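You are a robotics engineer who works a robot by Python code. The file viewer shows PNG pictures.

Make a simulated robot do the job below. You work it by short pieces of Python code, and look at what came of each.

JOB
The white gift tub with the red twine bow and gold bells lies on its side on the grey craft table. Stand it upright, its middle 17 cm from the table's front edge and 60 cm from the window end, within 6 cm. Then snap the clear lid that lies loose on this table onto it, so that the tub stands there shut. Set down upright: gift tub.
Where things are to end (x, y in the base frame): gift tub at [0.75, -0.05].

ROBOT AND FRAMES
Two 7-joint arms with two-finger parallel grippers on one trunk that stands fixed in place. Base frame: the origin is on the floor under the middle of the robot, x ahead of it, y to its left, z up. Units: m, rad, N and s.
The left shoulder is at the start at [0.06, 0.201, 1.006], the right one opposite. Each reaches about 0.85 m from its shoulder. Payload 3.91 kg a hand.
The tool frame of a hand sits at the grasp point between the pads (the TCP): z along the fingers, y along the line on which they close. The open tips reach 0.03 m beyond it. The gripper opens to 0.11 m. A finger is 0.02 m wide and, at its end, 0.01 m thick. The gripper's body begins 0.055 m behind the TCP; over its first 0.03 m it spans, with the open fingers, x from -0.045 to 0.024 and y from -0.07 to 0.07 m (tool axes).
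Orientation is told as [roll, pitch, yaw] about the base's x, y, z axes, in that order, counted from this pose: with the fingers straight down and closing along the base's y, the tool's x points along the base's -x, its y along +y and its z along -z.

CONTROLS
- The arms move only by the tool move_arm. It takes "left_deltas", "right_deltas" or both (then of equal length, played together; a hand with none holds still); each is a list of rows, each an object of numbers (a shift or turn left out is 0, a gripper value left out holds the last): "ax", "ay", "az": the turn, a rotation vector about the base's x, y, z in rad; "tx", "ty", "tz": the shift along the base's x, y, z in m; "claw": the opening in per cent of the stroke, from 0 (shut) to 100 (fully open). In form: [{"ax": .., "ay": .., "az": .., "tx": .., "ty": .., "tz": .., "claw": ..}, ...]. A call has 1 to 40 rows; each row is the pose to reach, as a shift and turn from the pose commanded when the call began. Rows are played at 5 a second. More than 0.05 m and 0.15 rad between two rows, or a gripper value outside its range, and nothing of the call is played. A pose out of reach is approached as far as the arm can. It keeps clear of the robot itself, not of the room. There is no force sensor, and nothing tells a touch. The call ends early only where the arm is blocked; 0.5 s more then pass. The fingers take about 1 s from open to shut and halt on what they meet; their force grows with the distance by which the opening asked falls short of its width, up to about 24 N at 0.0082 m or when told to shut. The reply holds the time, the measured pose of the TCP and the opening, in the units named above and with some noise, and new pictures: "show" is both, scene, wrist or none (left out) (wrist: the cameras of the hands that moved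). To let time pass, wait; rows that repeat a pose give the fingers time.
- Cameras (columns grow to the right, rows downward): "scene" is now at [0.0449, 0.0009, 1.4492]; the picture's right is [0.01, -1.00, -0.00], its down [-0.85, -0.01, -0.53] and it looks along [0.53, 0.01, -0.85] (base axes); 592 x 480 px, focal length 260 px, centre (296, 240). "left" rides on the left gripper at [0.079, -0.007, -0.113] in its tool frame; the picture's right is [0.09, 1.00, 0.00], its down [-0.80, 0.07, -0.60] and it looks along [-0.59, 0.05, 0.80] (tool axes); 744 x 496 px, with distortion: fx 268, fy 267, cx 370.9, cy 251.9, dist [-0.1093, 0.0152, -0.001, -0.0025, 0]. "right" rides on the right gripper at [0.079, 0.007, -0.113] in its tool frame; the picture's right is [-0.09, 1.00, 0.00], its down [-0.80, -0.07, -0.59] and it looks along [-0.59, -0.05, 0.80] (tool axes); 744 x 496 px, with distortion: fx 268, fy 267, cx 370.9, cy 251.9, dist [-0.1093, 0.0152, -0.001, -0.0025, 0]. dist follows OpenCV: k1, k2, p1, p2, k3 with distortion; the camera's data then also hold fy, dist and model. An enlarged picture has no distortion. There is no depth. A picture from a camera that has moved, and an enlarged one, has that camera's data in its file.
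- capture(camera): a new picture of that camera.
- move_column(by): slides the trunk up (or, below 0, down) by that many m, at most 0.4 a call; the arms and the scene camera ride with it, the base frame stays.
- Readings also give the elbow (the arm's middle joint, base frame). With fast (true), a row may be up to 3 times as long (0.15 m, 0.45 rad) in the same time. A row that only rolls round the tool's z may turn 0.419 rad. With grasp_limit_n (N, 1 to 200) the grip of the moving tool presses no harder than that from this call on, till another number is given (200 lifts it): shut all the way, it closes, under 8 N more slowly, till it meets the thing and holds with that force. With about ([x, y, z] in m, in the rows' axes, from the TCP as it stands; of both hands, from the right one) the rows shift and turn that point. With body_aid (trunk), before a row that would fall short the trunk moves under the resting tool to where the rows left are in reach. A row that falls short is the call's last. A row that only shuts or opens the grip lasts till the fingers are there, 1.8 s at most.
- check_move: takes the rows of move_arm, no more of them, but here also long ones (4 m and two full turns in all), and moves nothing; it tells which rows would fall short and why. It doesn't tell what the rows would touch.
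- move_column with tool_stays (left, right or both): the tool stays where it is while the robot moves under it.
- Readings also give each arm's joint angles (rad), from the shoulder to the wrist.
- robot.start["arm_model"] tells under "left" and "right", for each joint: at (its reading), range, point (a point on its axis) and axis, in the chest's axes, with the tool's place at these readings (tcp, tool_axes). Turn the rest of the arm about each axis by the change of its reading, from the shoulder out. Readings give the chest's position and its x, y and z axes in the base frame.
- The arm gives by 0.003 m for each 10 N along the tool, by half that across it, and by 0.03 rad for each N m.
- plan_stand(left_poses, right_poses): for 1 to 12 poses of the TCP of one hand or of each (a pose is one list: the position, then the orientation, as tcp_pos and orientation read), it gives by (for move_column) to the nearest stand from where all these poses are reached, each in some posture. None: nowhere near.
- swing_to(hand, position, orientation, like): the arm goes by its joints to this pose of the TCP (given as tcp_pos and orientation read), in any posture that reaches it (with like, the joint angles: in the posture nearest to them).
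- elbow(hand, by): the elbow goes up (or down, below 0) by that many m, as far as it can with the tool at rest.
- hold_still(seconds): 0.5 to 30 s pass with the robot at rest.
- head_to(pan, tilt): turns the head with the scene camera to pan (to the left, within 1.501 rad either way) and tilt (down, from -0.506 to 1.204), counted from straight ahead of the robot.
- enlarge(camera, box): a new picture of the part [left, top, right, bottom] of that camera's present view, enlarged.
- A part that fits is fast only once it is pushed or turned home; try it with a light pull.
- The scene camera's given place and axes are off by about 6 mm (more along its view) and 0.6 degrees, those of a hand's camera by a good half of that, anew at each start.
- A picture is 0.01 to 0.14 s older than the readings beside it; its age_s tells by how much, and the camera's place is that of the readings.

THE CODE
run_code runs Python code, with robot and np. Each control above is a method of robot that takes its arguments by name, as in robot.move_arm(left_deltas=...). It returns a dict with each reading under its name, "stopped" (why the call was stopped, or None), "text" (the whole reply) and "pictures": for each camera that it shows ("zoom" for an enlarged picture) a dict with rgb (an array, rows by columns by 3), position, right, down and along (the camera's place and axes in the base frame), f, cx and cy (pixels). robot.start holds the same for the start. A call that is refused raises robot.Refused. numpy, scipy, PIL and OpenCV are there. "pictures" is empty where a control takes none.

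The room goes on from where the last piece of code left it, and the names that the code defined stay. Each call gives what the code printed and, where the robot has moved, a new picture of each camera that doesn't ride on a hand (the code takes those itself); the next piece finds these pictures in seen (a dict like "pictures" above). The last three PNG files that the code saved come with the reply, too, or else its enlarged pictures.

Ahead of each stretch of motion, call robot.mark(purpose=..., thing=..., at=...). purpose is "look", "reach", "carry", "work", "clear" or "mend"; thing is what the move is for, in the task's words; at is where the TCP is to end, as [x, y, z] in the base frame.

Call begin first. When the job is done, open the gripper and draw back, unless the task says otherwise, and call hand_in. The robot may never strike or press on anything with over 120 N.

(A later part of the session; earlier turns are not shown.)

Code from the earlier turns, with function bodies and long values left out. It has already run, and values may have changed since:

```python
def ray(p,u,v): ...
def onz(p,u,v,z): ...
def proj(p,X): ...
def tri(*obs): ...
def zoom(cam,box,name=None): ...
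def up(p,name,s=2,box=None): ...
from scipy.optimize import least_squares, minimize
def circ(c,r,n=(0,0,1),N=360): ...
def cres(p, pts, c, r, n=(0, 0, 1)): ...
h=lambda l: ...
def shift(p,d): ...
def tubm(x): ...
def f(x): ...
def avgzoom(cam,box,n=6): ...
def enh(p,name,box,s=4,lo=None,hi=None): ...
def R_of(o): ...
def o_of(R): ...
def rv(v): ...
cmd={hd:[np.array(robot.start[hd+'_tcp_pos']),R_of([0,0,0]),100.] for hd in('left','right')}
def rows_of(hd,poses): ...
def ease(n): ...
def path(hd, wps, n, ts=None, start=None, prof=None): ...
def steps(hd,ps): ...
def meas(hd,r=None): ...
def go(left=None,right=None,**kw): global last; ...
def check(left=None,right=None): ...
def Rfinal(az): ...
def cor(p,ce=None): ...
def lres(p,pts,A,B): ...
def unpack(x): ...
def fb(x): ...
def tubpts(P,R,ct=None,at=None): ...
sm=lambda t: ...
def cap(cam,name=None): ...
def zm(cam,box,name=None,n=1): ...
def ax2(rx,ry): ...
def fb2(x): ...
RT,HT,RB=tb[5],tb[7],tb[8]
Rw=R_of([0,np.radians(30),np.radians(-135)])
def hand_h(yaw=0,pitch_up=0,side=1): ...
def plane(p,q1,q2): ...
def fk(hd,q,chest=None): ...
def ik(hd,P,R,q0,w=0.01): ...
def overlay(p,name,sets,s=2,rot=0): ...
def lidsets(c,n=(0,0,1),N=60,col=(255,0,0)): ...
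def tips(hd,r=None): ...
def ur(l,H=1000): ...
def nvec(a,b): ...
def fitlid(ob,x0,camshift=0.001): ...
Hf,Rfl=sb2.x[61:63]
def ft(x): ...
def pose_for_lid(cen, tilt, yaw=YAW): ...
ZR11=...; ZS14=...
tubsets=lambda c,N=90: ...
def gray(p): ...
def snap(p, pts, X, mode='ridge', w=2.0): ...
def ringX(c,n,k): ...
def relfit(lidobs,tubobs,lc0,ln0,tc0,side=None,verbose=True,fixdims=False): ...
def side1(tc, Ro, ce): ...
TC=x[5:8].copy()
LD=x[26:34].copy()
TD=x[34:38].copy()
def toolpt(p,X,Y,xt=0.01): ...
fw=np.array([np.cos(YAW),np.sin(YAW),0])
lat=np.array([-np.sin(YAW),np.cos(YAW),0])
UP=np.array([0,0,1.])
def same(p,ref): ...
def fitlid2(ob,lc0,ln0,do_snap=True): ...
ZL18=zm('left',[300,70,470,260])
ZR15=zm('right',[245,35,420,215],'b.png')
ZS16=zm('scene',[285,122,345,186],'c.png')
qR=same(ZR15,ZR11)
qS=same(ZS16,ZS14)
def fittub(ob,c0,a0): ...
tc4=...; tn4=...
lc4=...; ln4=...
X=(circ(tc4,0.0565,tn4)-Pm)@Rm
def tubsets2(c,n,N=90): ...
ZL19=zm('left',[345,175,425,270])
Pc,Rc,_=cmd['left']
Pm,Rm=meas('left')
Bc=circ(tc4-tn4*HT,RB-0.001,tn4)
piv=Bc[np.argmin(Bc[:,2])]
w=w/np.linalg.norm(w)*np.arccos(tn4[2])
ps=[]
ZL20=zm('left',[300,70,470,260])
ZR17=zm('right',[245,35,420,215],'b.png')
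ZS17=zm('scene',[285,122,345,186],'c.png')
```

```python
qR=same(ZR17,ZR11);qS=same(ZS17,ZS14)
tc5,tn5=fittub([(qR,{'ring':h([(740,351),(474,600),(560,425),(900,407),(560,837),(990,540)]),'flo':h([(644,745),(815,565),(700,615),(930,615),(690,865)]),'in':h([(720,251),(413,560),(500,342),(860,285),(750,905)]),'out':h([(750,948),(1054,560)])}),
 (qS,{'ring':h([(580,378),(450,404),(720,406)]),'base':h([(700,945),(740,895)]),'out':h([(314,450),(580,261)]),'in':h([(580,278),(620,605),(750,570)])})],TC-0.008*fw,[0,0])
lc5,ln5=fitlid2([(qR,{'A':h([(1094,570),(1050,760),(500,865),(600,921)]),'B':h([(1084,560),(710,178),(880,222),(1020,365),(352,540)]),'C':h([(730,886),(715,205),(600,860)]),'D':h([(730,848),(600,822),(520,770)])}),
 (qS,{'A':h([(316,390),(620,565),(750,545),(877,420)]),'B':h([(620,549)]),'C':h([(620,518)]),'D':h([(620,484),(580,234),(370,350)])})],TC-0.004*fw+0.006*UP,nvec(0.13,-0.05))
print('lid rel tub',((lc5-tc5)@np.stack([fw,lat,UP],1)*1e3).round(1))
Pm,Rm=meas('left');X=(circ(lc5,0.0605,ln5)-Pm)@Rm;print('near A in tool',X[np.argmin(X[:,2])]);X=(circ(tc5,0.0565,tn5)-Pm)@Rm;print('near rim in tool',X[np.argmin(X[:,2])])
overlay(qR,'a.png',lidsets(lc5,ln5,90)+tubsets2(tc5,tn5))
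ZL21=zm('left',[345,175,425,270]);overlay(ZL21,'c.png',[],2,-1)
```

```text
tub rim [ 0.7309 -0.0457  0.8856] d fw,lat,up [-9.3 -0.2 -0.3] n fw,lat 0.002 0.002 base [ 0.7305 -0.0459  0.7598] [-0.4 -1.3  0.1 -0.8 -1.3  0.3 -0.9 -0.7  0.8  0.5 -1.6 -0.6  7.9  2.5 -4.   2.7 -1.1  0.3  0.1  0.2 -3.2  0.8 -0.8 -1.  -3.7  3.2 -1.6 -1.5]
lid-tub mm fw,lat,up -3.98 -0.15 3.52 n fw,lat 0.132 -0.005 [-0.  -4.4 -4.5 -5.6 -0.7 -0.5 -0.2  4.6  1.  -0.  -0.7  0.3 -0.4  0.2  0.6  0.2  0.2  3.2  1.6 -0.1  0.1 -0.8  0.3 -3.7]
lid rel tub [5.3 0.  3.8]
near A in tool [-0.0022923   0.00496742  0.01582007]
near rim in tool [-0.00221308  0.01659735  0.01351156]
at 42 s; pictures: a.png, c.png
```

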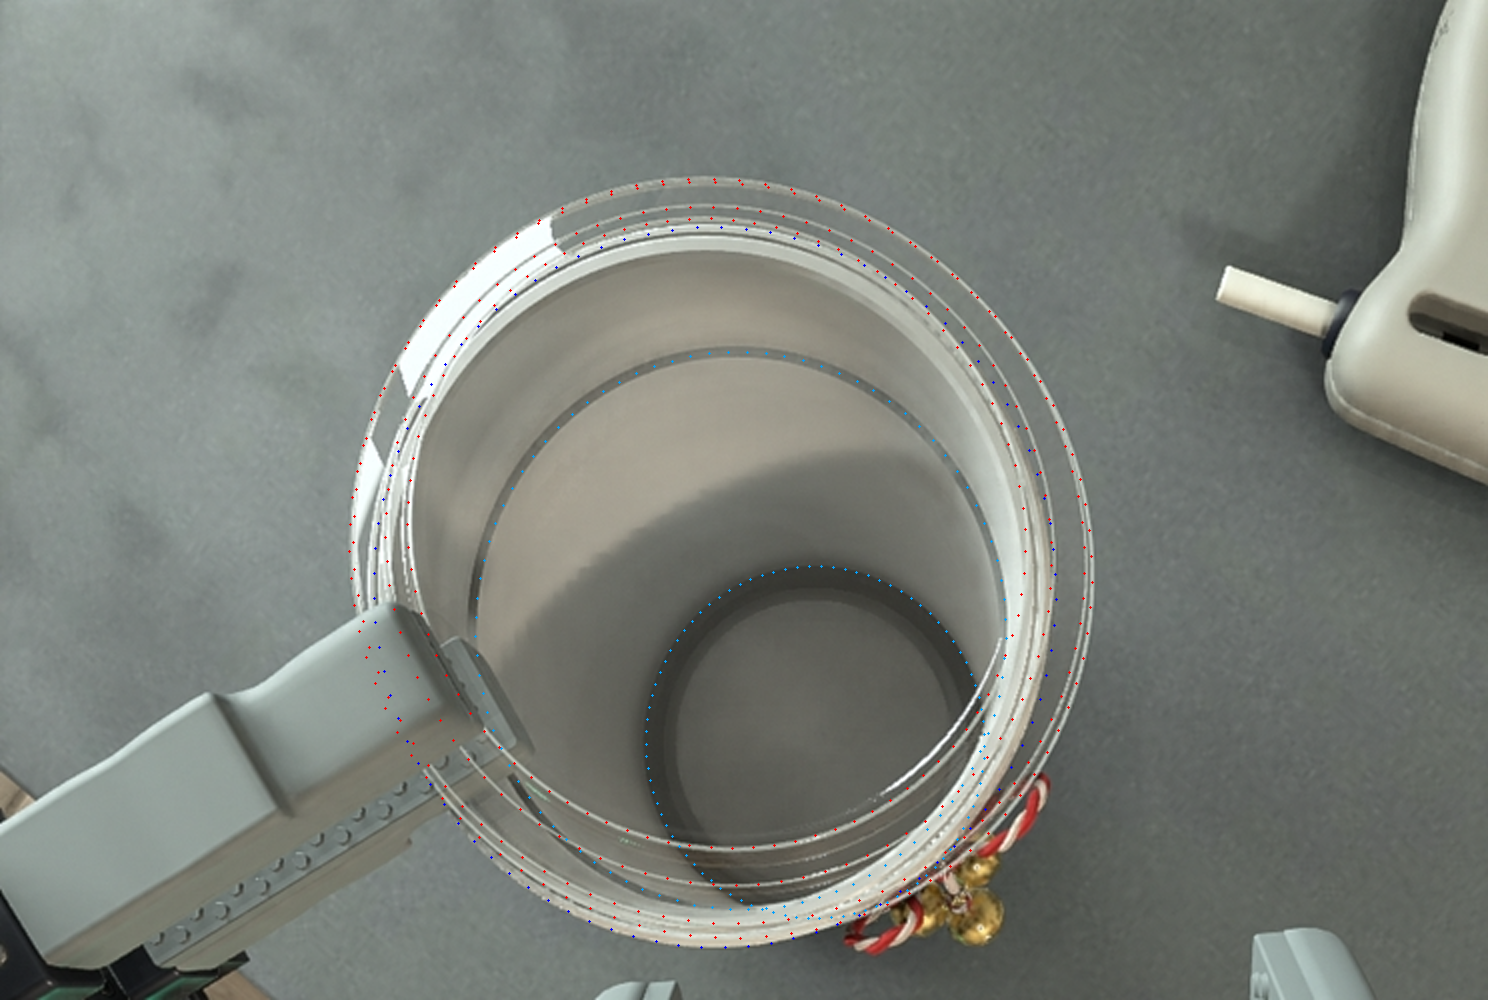

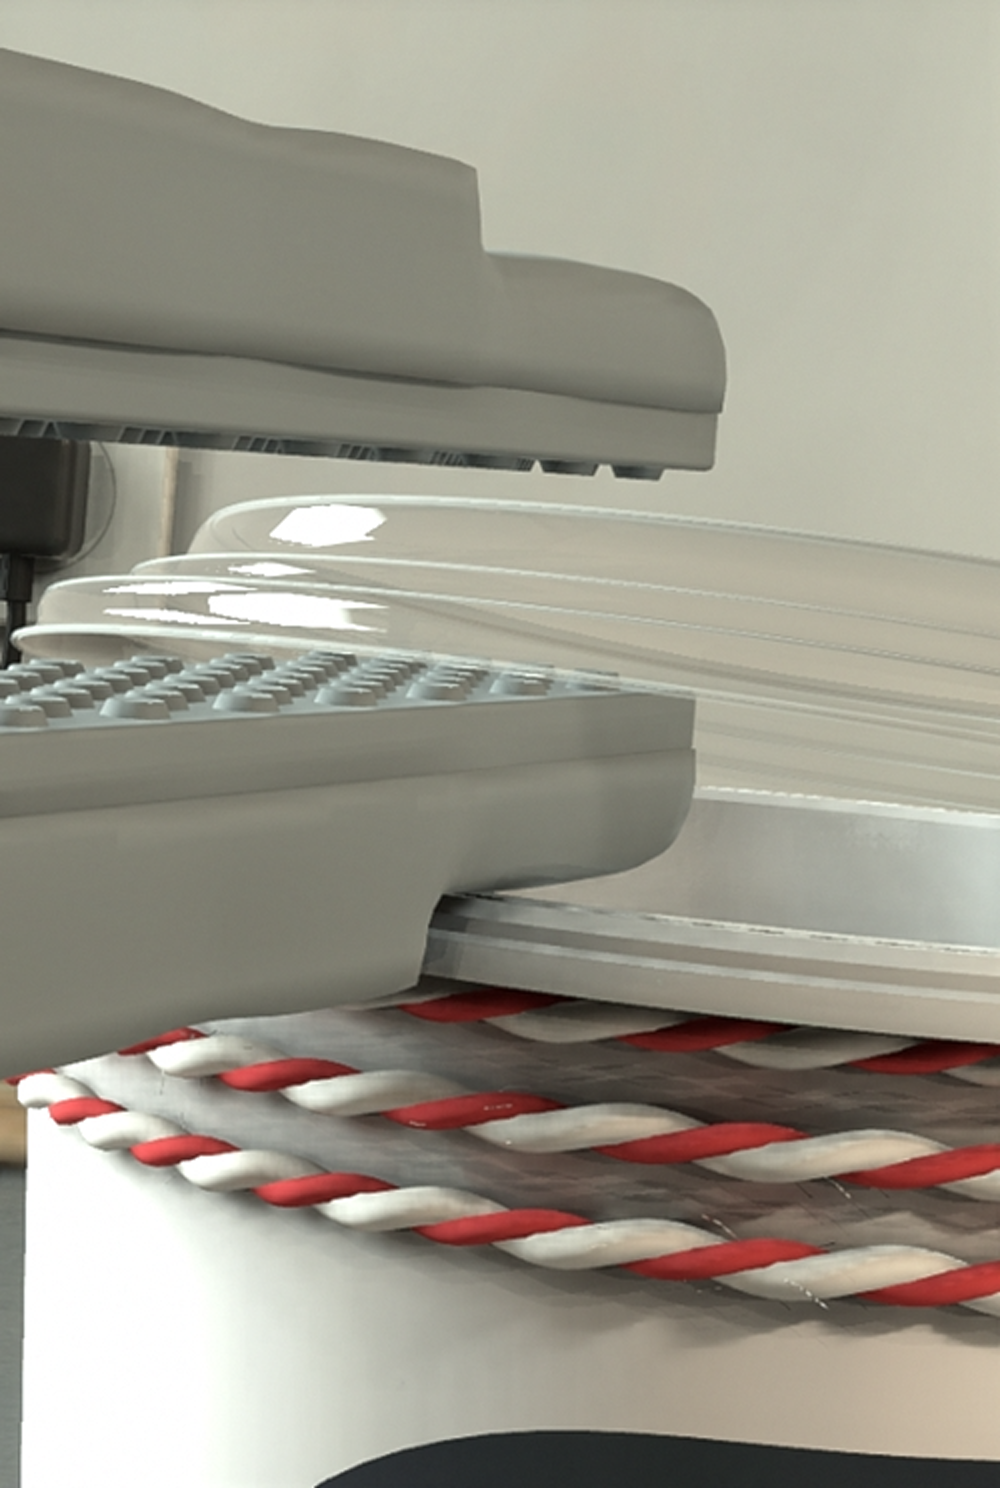

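```python
Pc,Rc,_=cmd['left']
robot.mark(purpose='clear',thing='clear lid',at=[float(v) for v in Pc-0.04*fw+0.0024*UP])
ps=[(Pc-d*fw+z*UP,Rc,10) for d,z in((0,0.0016),(0.0008,0.0026),(0.003,0.0026),(0.006,0.0026),(0.009,0.0026),(0.011,0.0026))]
r=go(left=ps)
ZL22=zm('left',[345,175,425,270]);overlay(ZL22,'a.png',[],2,-1)
ZR18=zm('right',[245,35,420,215]);qR=same(ZR18,ZR11)
overlay(qR,'b.png',tubsets2(tc5,tn5))
ZS18=zm('scene',[285,122,345,186],'c.png')
```

```text
left pos [ 0.6544 -0.0192  0.9051] err mm [-1.8 -0.1  0.6] rot err [0.001 0.003 0.004] gap 0.0111 q [0.248, 1.307, 0.688, 1.658, -0.297, -1.03, 0.668] elbow [0.3792, 0.3064, 1.0616]
t 43.9 stopped None chest [0.0025, -0.0005, 1.0044]
at 44 s; pictures: scene, a.png, b.png, c.png
```

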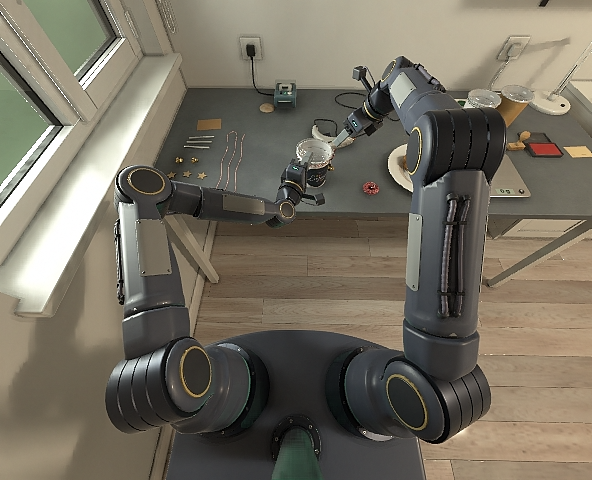

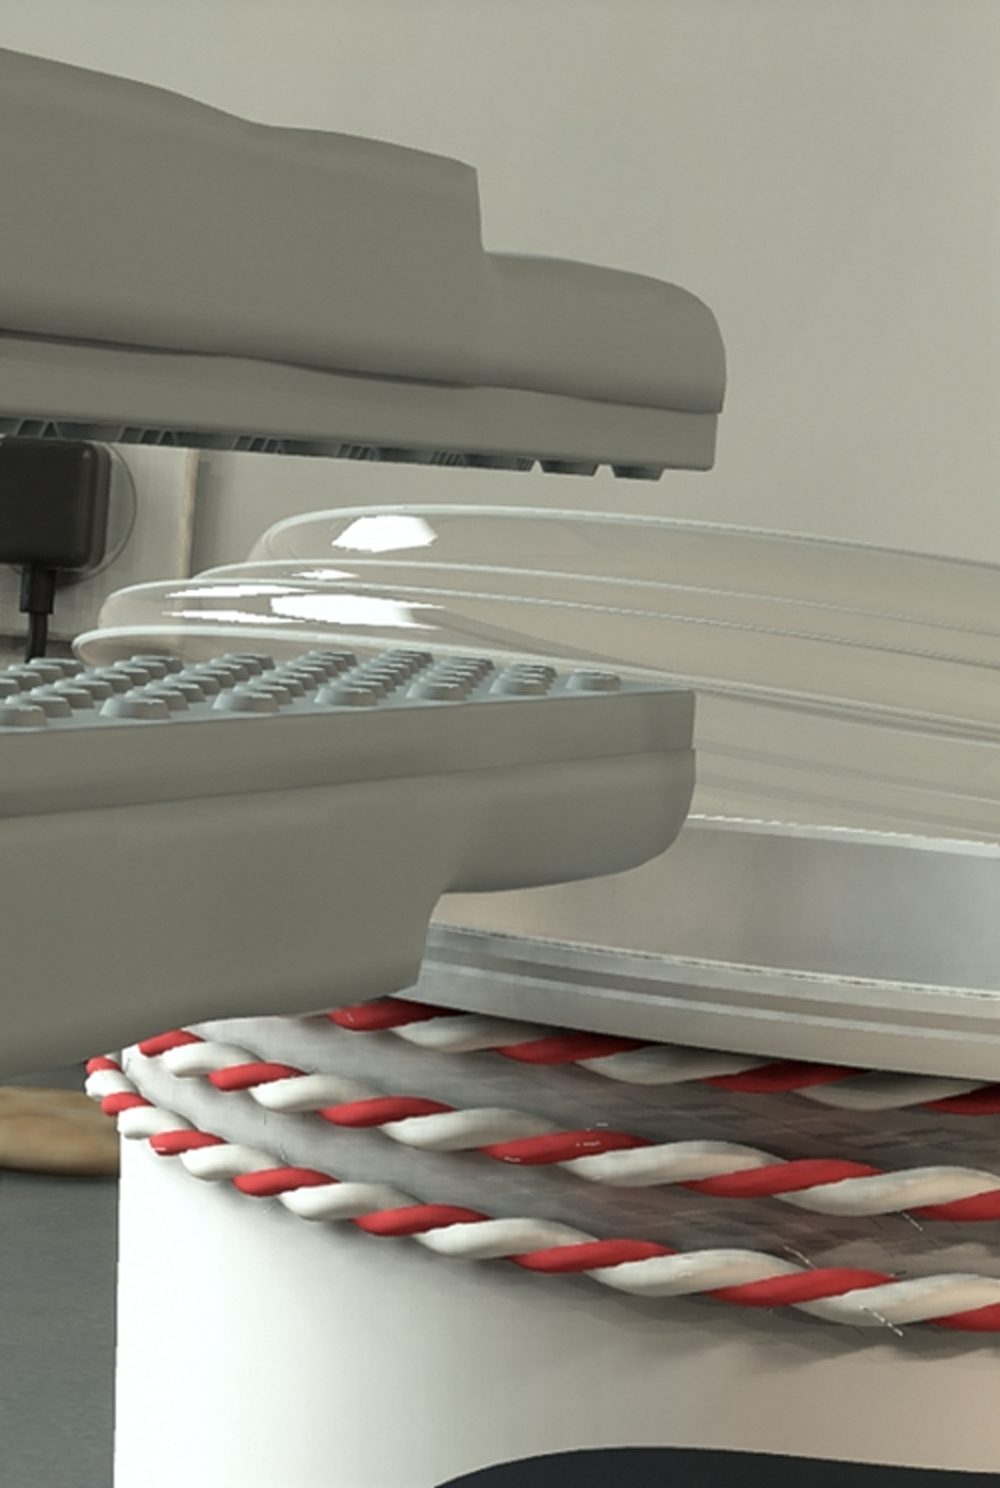

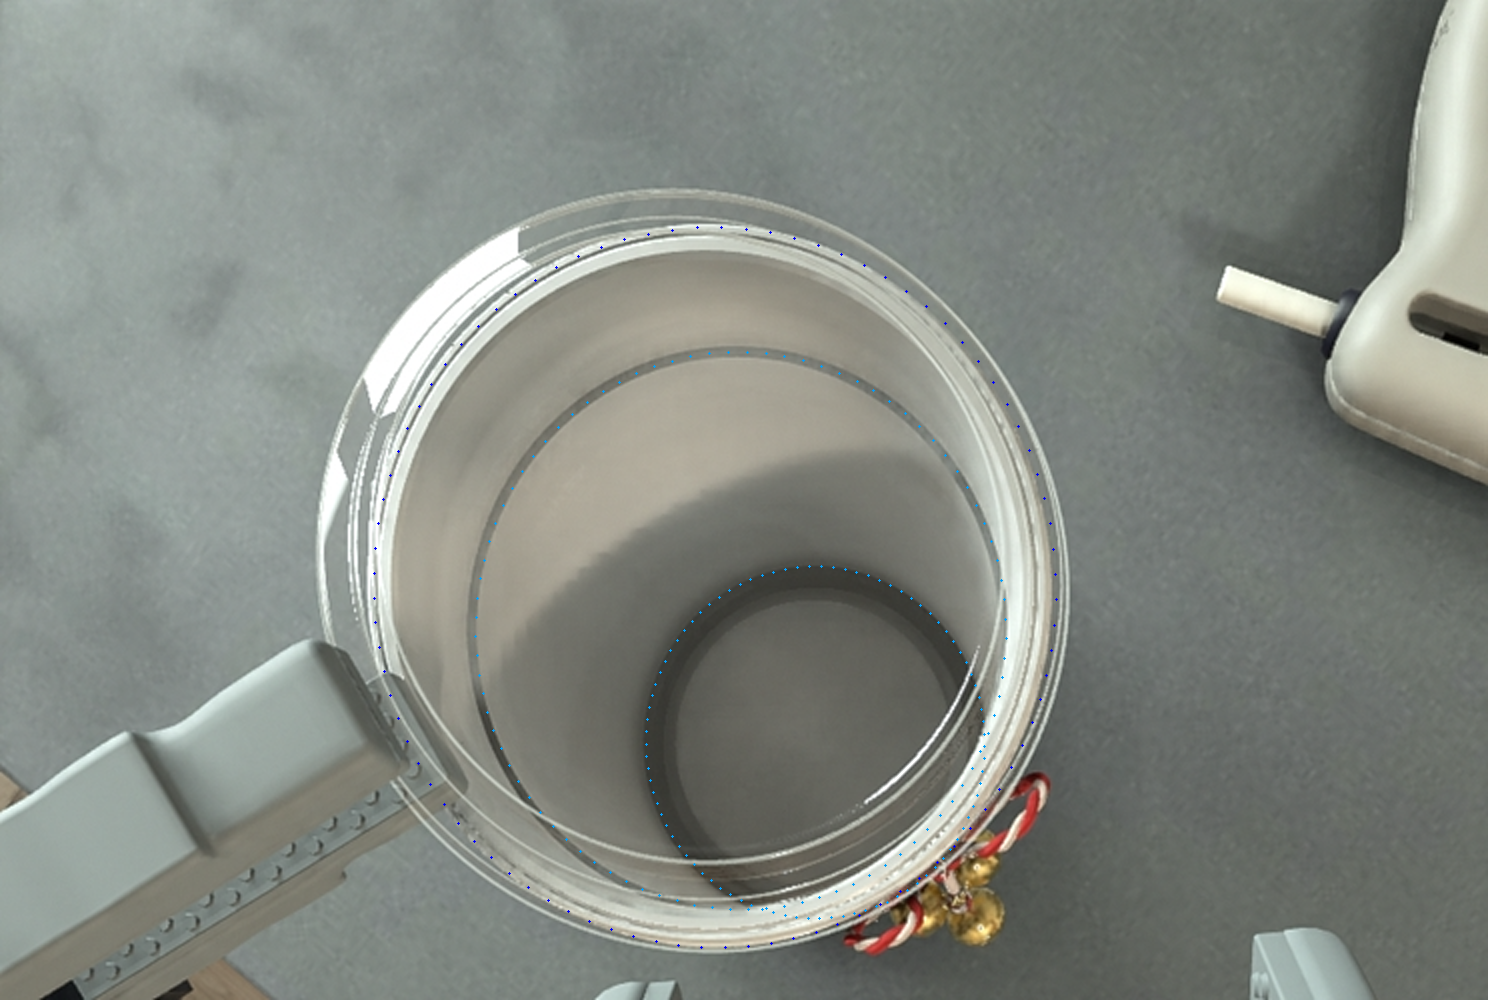

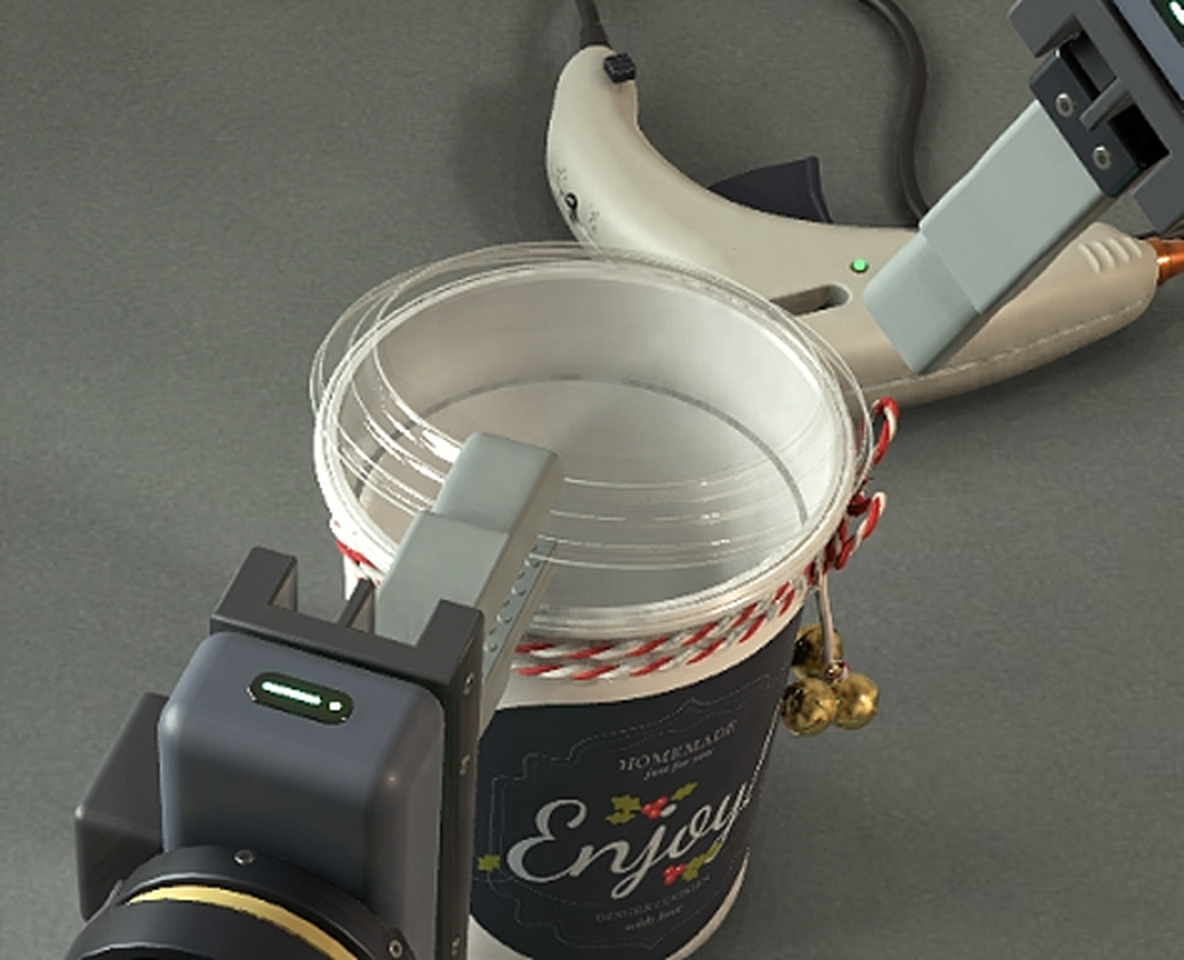

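```python
Pc,Rc,_=cmd['left']
ps=[(Pc-d*fw,Rc,10) for d in(0.002,0.005,0.008,0.012,0.017,0.025,0.036,0.047,0.054,0.056)]
r=go(left=ps)
ZL23=zm('left',[340,60,450,210]);overlay(ZL23,'a.png',[],2,-1)
ZR19=zm('right',[245,35,420,215]);qR=same(ZR19,ZR11)
overlay(qR,'b.png',[])
ZS19=zm('scene',[285,122,345,186],'c.png')
```

```text
left pos [0.6025 0.0003 0.9065] err mm [-1.1  0.2  2. ] rot err [0.001 0.003 0.004] gap 0.0111 q [0.314, 1.255, 0.681, 1.874, -0.307, -1.166, 0.648] elbow [0.3654, 0.3311, 1.0726]
t 46.3 stopped None chest [0.0024, -0.0005, 1.0044]
at 46 s; pictures: scene, a.png, b.png, c.png
```

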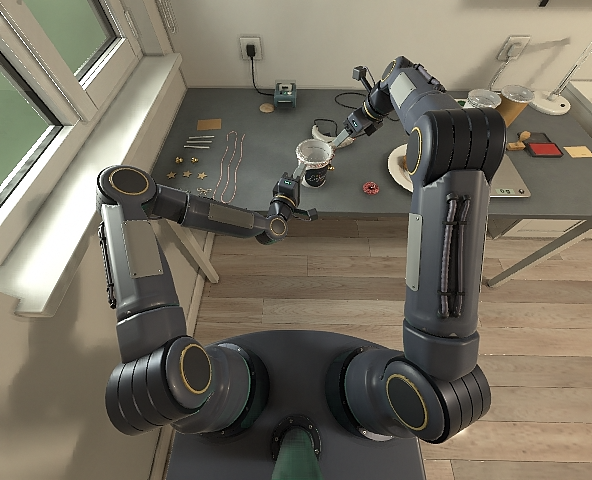

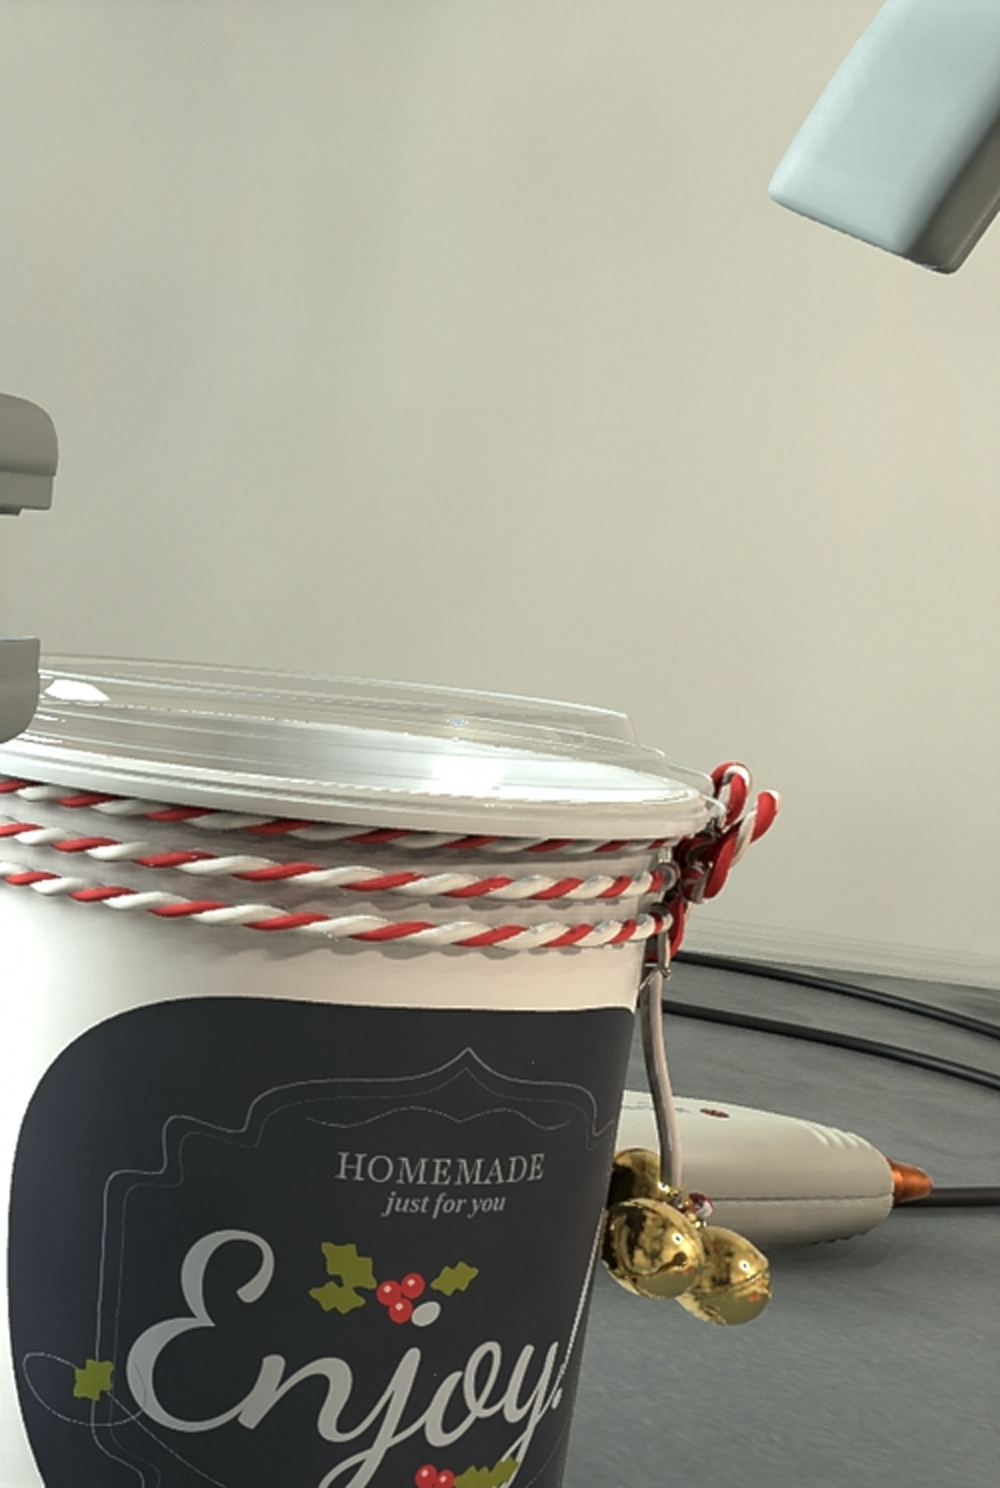

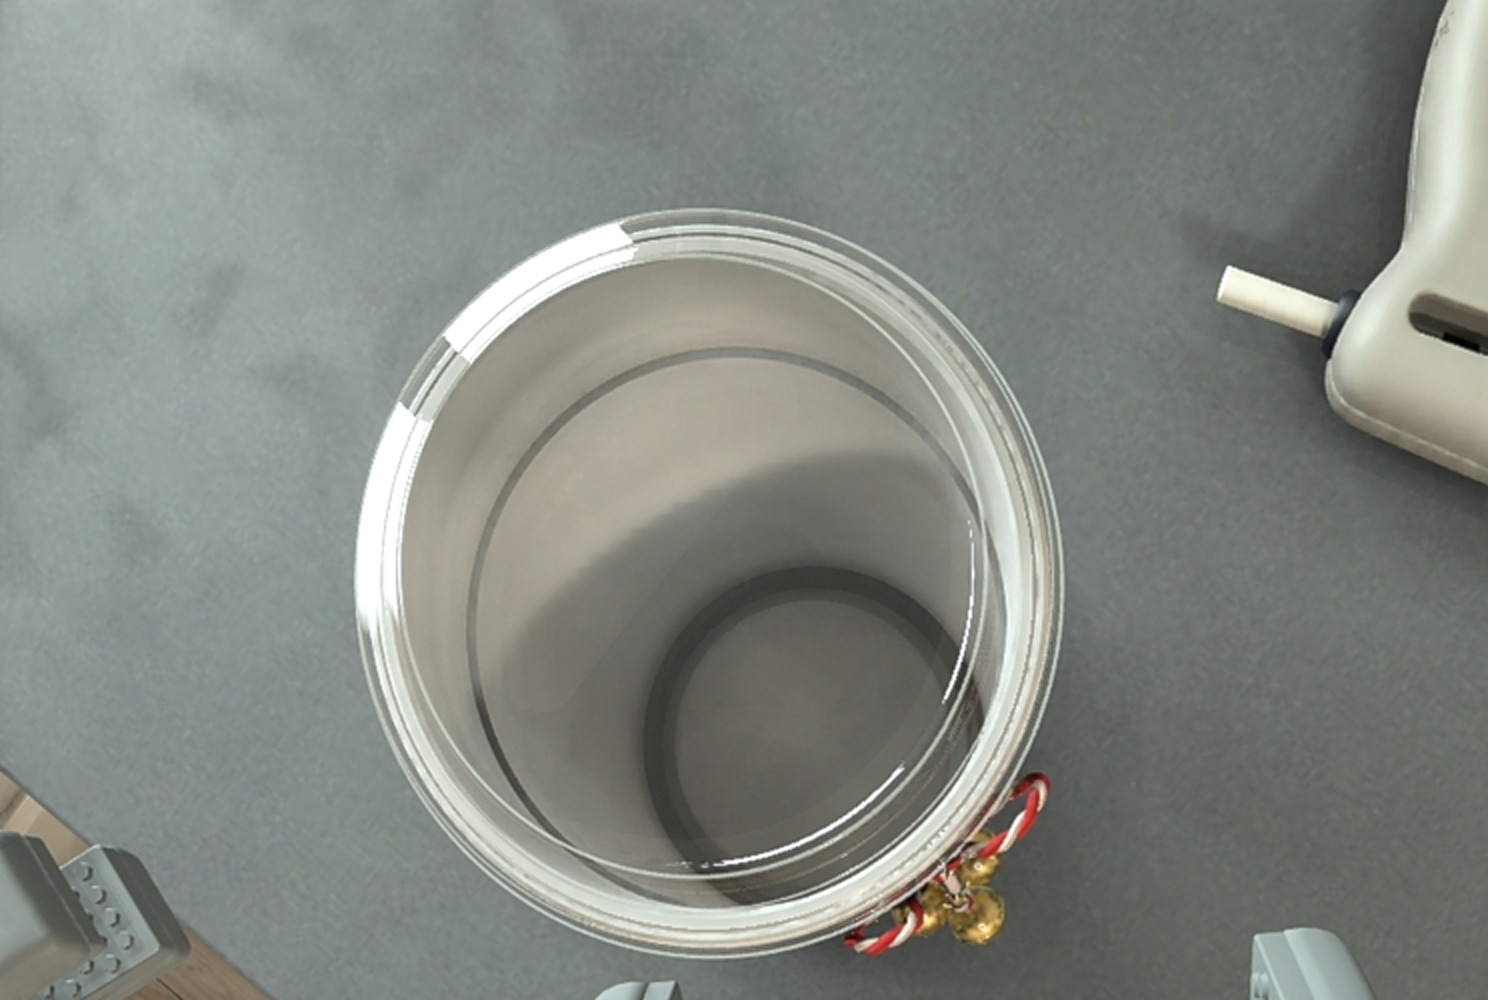

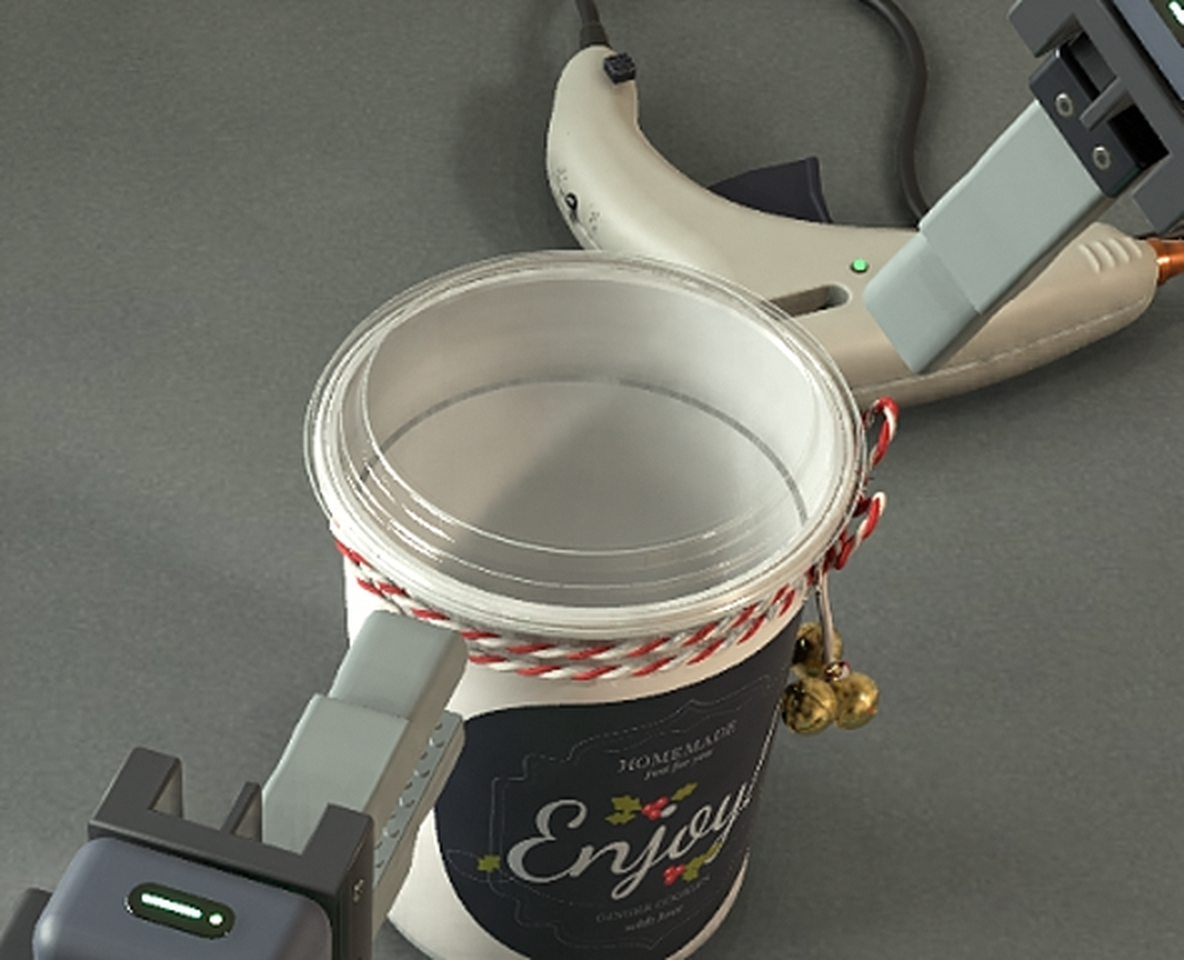

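```python
qS=same(ZS19,ZS14)
lc6,ln6=fitlid2([(qR,{'A':h([(1064,590),(720,957),(500,891),(400,765),(710,209),(900,268),(356,580),(1020,400)]),'D':h([(720,876),(985,560),(850,297),(560,835),(850,835)])}),
 (qS,{'A':h([(304,440),(866,440)]),'C':h([(600,587)]),'D':h([(600,553),(450,517),(364,400),(580,250),(750,515)])})],tc5-0.003*UP,UP)
print('lid rel tub',((lc6-tc5)@np.stack([fw,lat,UP],1)*1e3).round(1))
overlay(qR,'c.png',lidsets(lc6,ln6,90)+tubsets2(tc5,tn5))
BX1=[385,88,430,138];BX2=[372,140,420,200]
A1=zm('left',BX1);overlay(A1,'a.png',[],2,-1)
A2=zm('left',BX2);overlay(A2,'b.png',[],2,-1);print(A1['f'],A2['f'])
```

```text
lid-tub mm fw,lat,up -9.82 0.25 -2.93 n fw,lat 0.001 -0.005 [ 0.4 -0.  -4.4 -0.5  0.4  0.5  0.3 -0.5 -0.3 -0.1 -4.   3.9 -1.   0.1  0.9  1.3  0.2 -1.7 -0.8 -0.8 -1.2]
lid rel tub [-0.5  0.4 -2.6]
2389.3 2141.7
at 46 s; pictures: c.png, a.png, b.png
```

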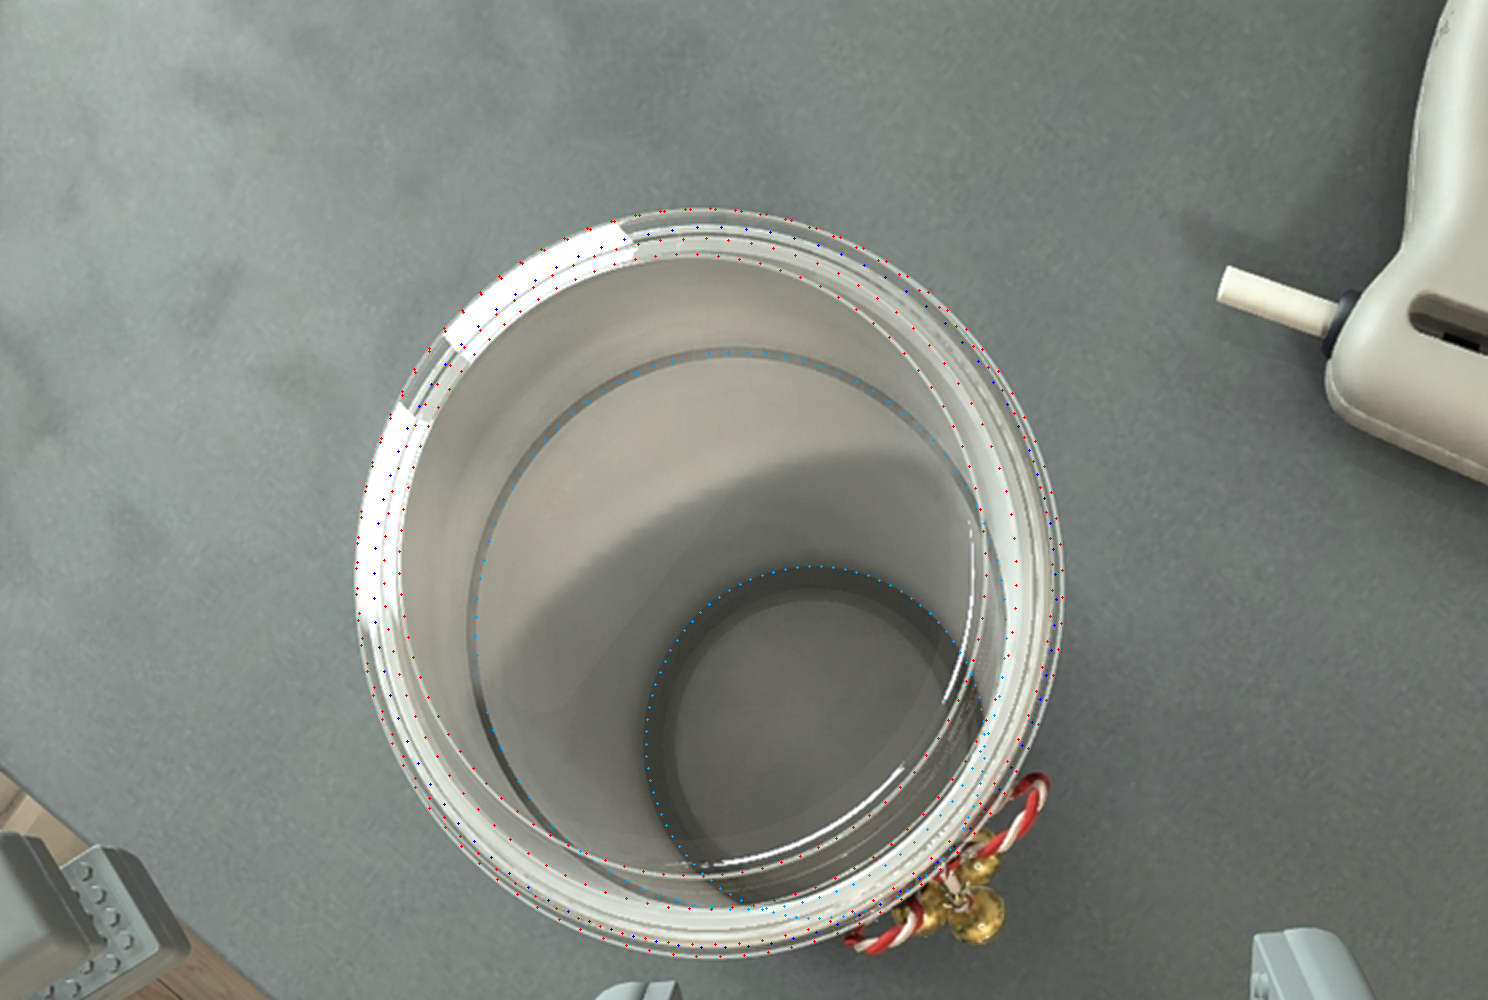

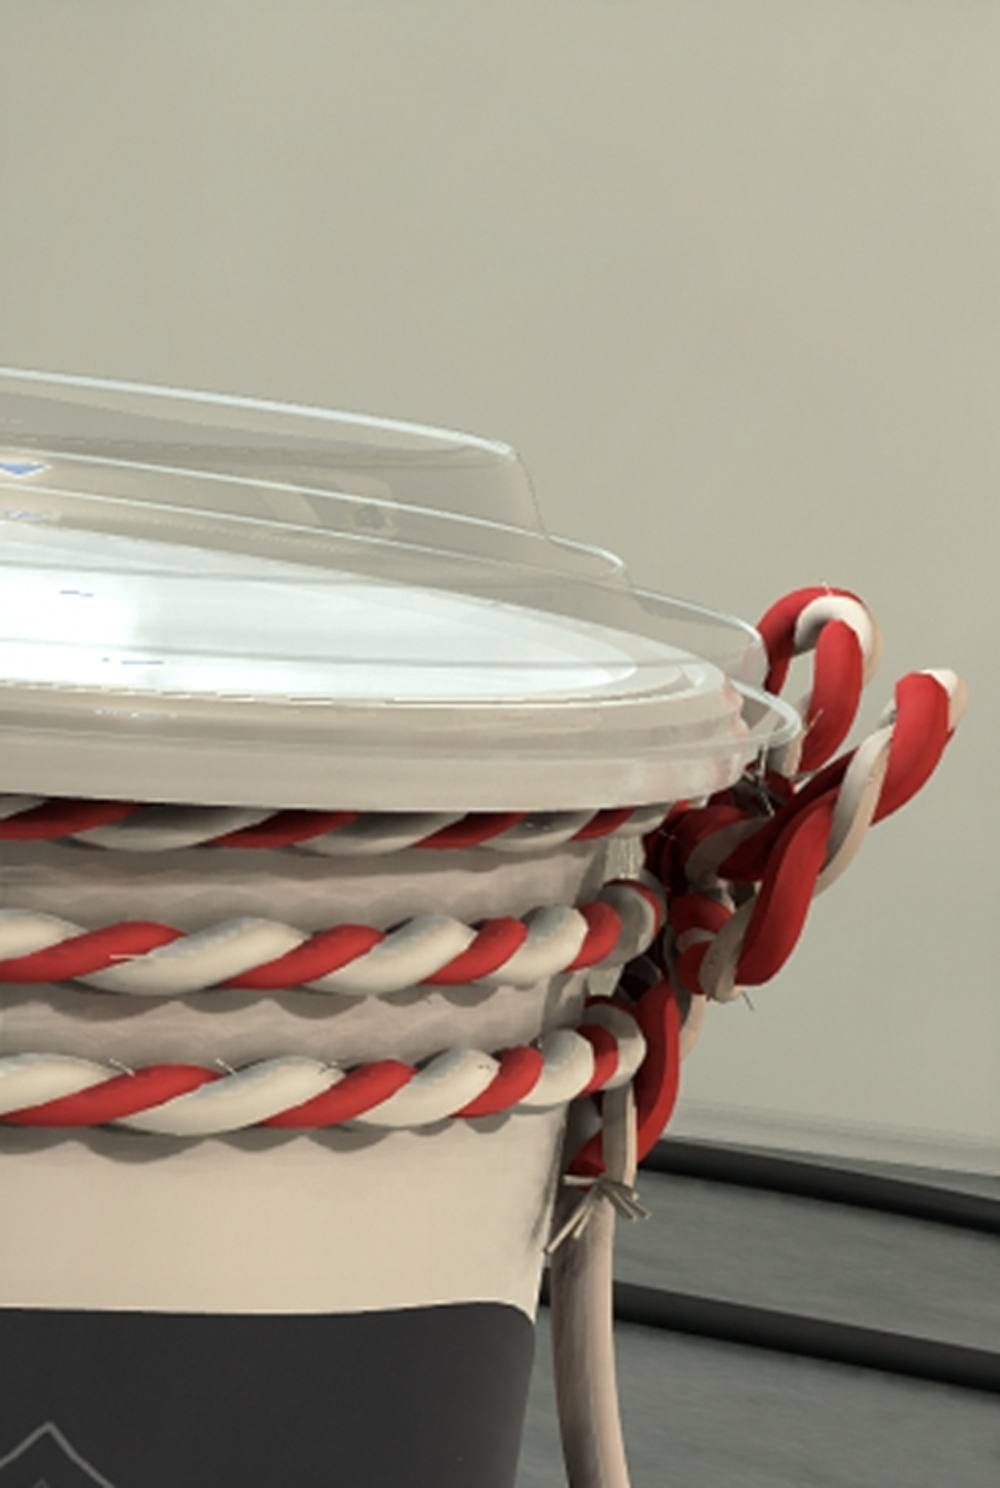

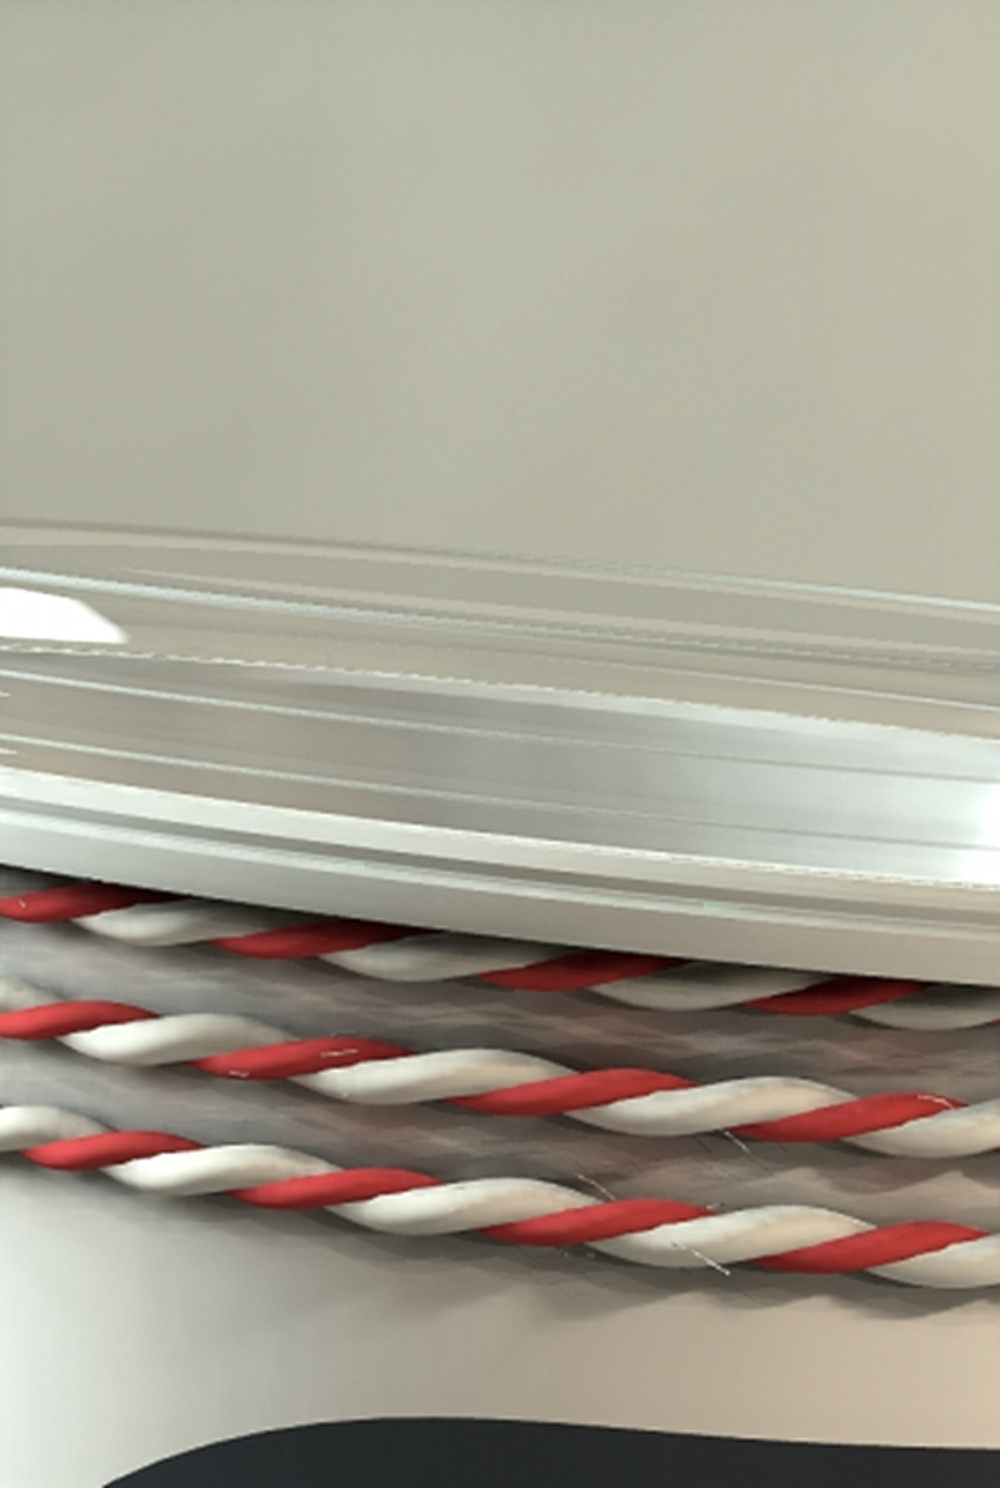

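```python
tc=tc5.copy();ZTOP=lc6[2]+LD[6]
Pc,Rc,g=cmd['right'];Pm,Rm=meas('right')
off=np.array([0.001,-0.001,0.001]) # usual lag of this arm behind its aim
tipl=np.array([-0.009,0,0.03])
Pcon=np.r_[tc[:2],ZTOP]-Rw@tipl+off
hd=Rw[:,2].copy();hd[2]=0;hd/=np.linalg.norm(hd)
dpress=-UP+0.25*hd
print(Pcon,ZTOP)
ps=path('right',[(Pcon+[-0.004,-0.01,0.028],Rw,60),(Pcon+0.004*UP,Rw,60)],9,ts=[0,0.72,1])
print(steps('right',ps),[ (p[0]+Rw@tipl).round(3) for p in ps]);rr=check(right=ps+[(Pcon+0.012*dpress,Rw,60)])
if 'every row' in rr['text']:
    robot.mark(purpose='reach',thing='clear lid',at=[float(v) for v in Pcon])
    r=go(right=ps)
    B0=zm('left',[325,75,430,205]);overlay(B0,'a.png',[],2,-1)
    ZS20=zm('scene',[285,122,345,186],'b.png')
    ZR20=zm('right',[240,100,520,320],'c.png')
```

```text
[ 0.72675834 -0.05183016  0.92591212] 0.8944313557701298
(np.float64(0.02074879300154027), 1.0846534991804919e-16) [array([ 0.702, -0.13 ,  0.949]), array([ 0.706, -0.117,  0.948]), array([ 0.713, -0.099,  0.945]), array([ 0.719, -0.08 ,  0.939]), array([ 0.725, -0.065,  0.931]), array([ 0.728, -0.055,  0.922]), array([ 0.731, -0.05 ,  0.911]), array([ 0.732, -0.047,  0.902]), array([ 0.732, -0.047,  0.899])]
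every row is in reach
right pos [ 0.726  -0.0521  0.9302] err mm [-0.8 -0.3  0.3] rot err [-0.001  0.004  0.002] gap 0.066 q [-0.368, 1.143, -0.562, 0.744, 0.565, 0.993, 2.26] elbow [0.3465, -0.1467, 1.1744]
t 48.5 stopped None chest [0.0025, -0.0002, 1.0044]
at 49 s; pictures: scene, a.png, b.png, c.png
```

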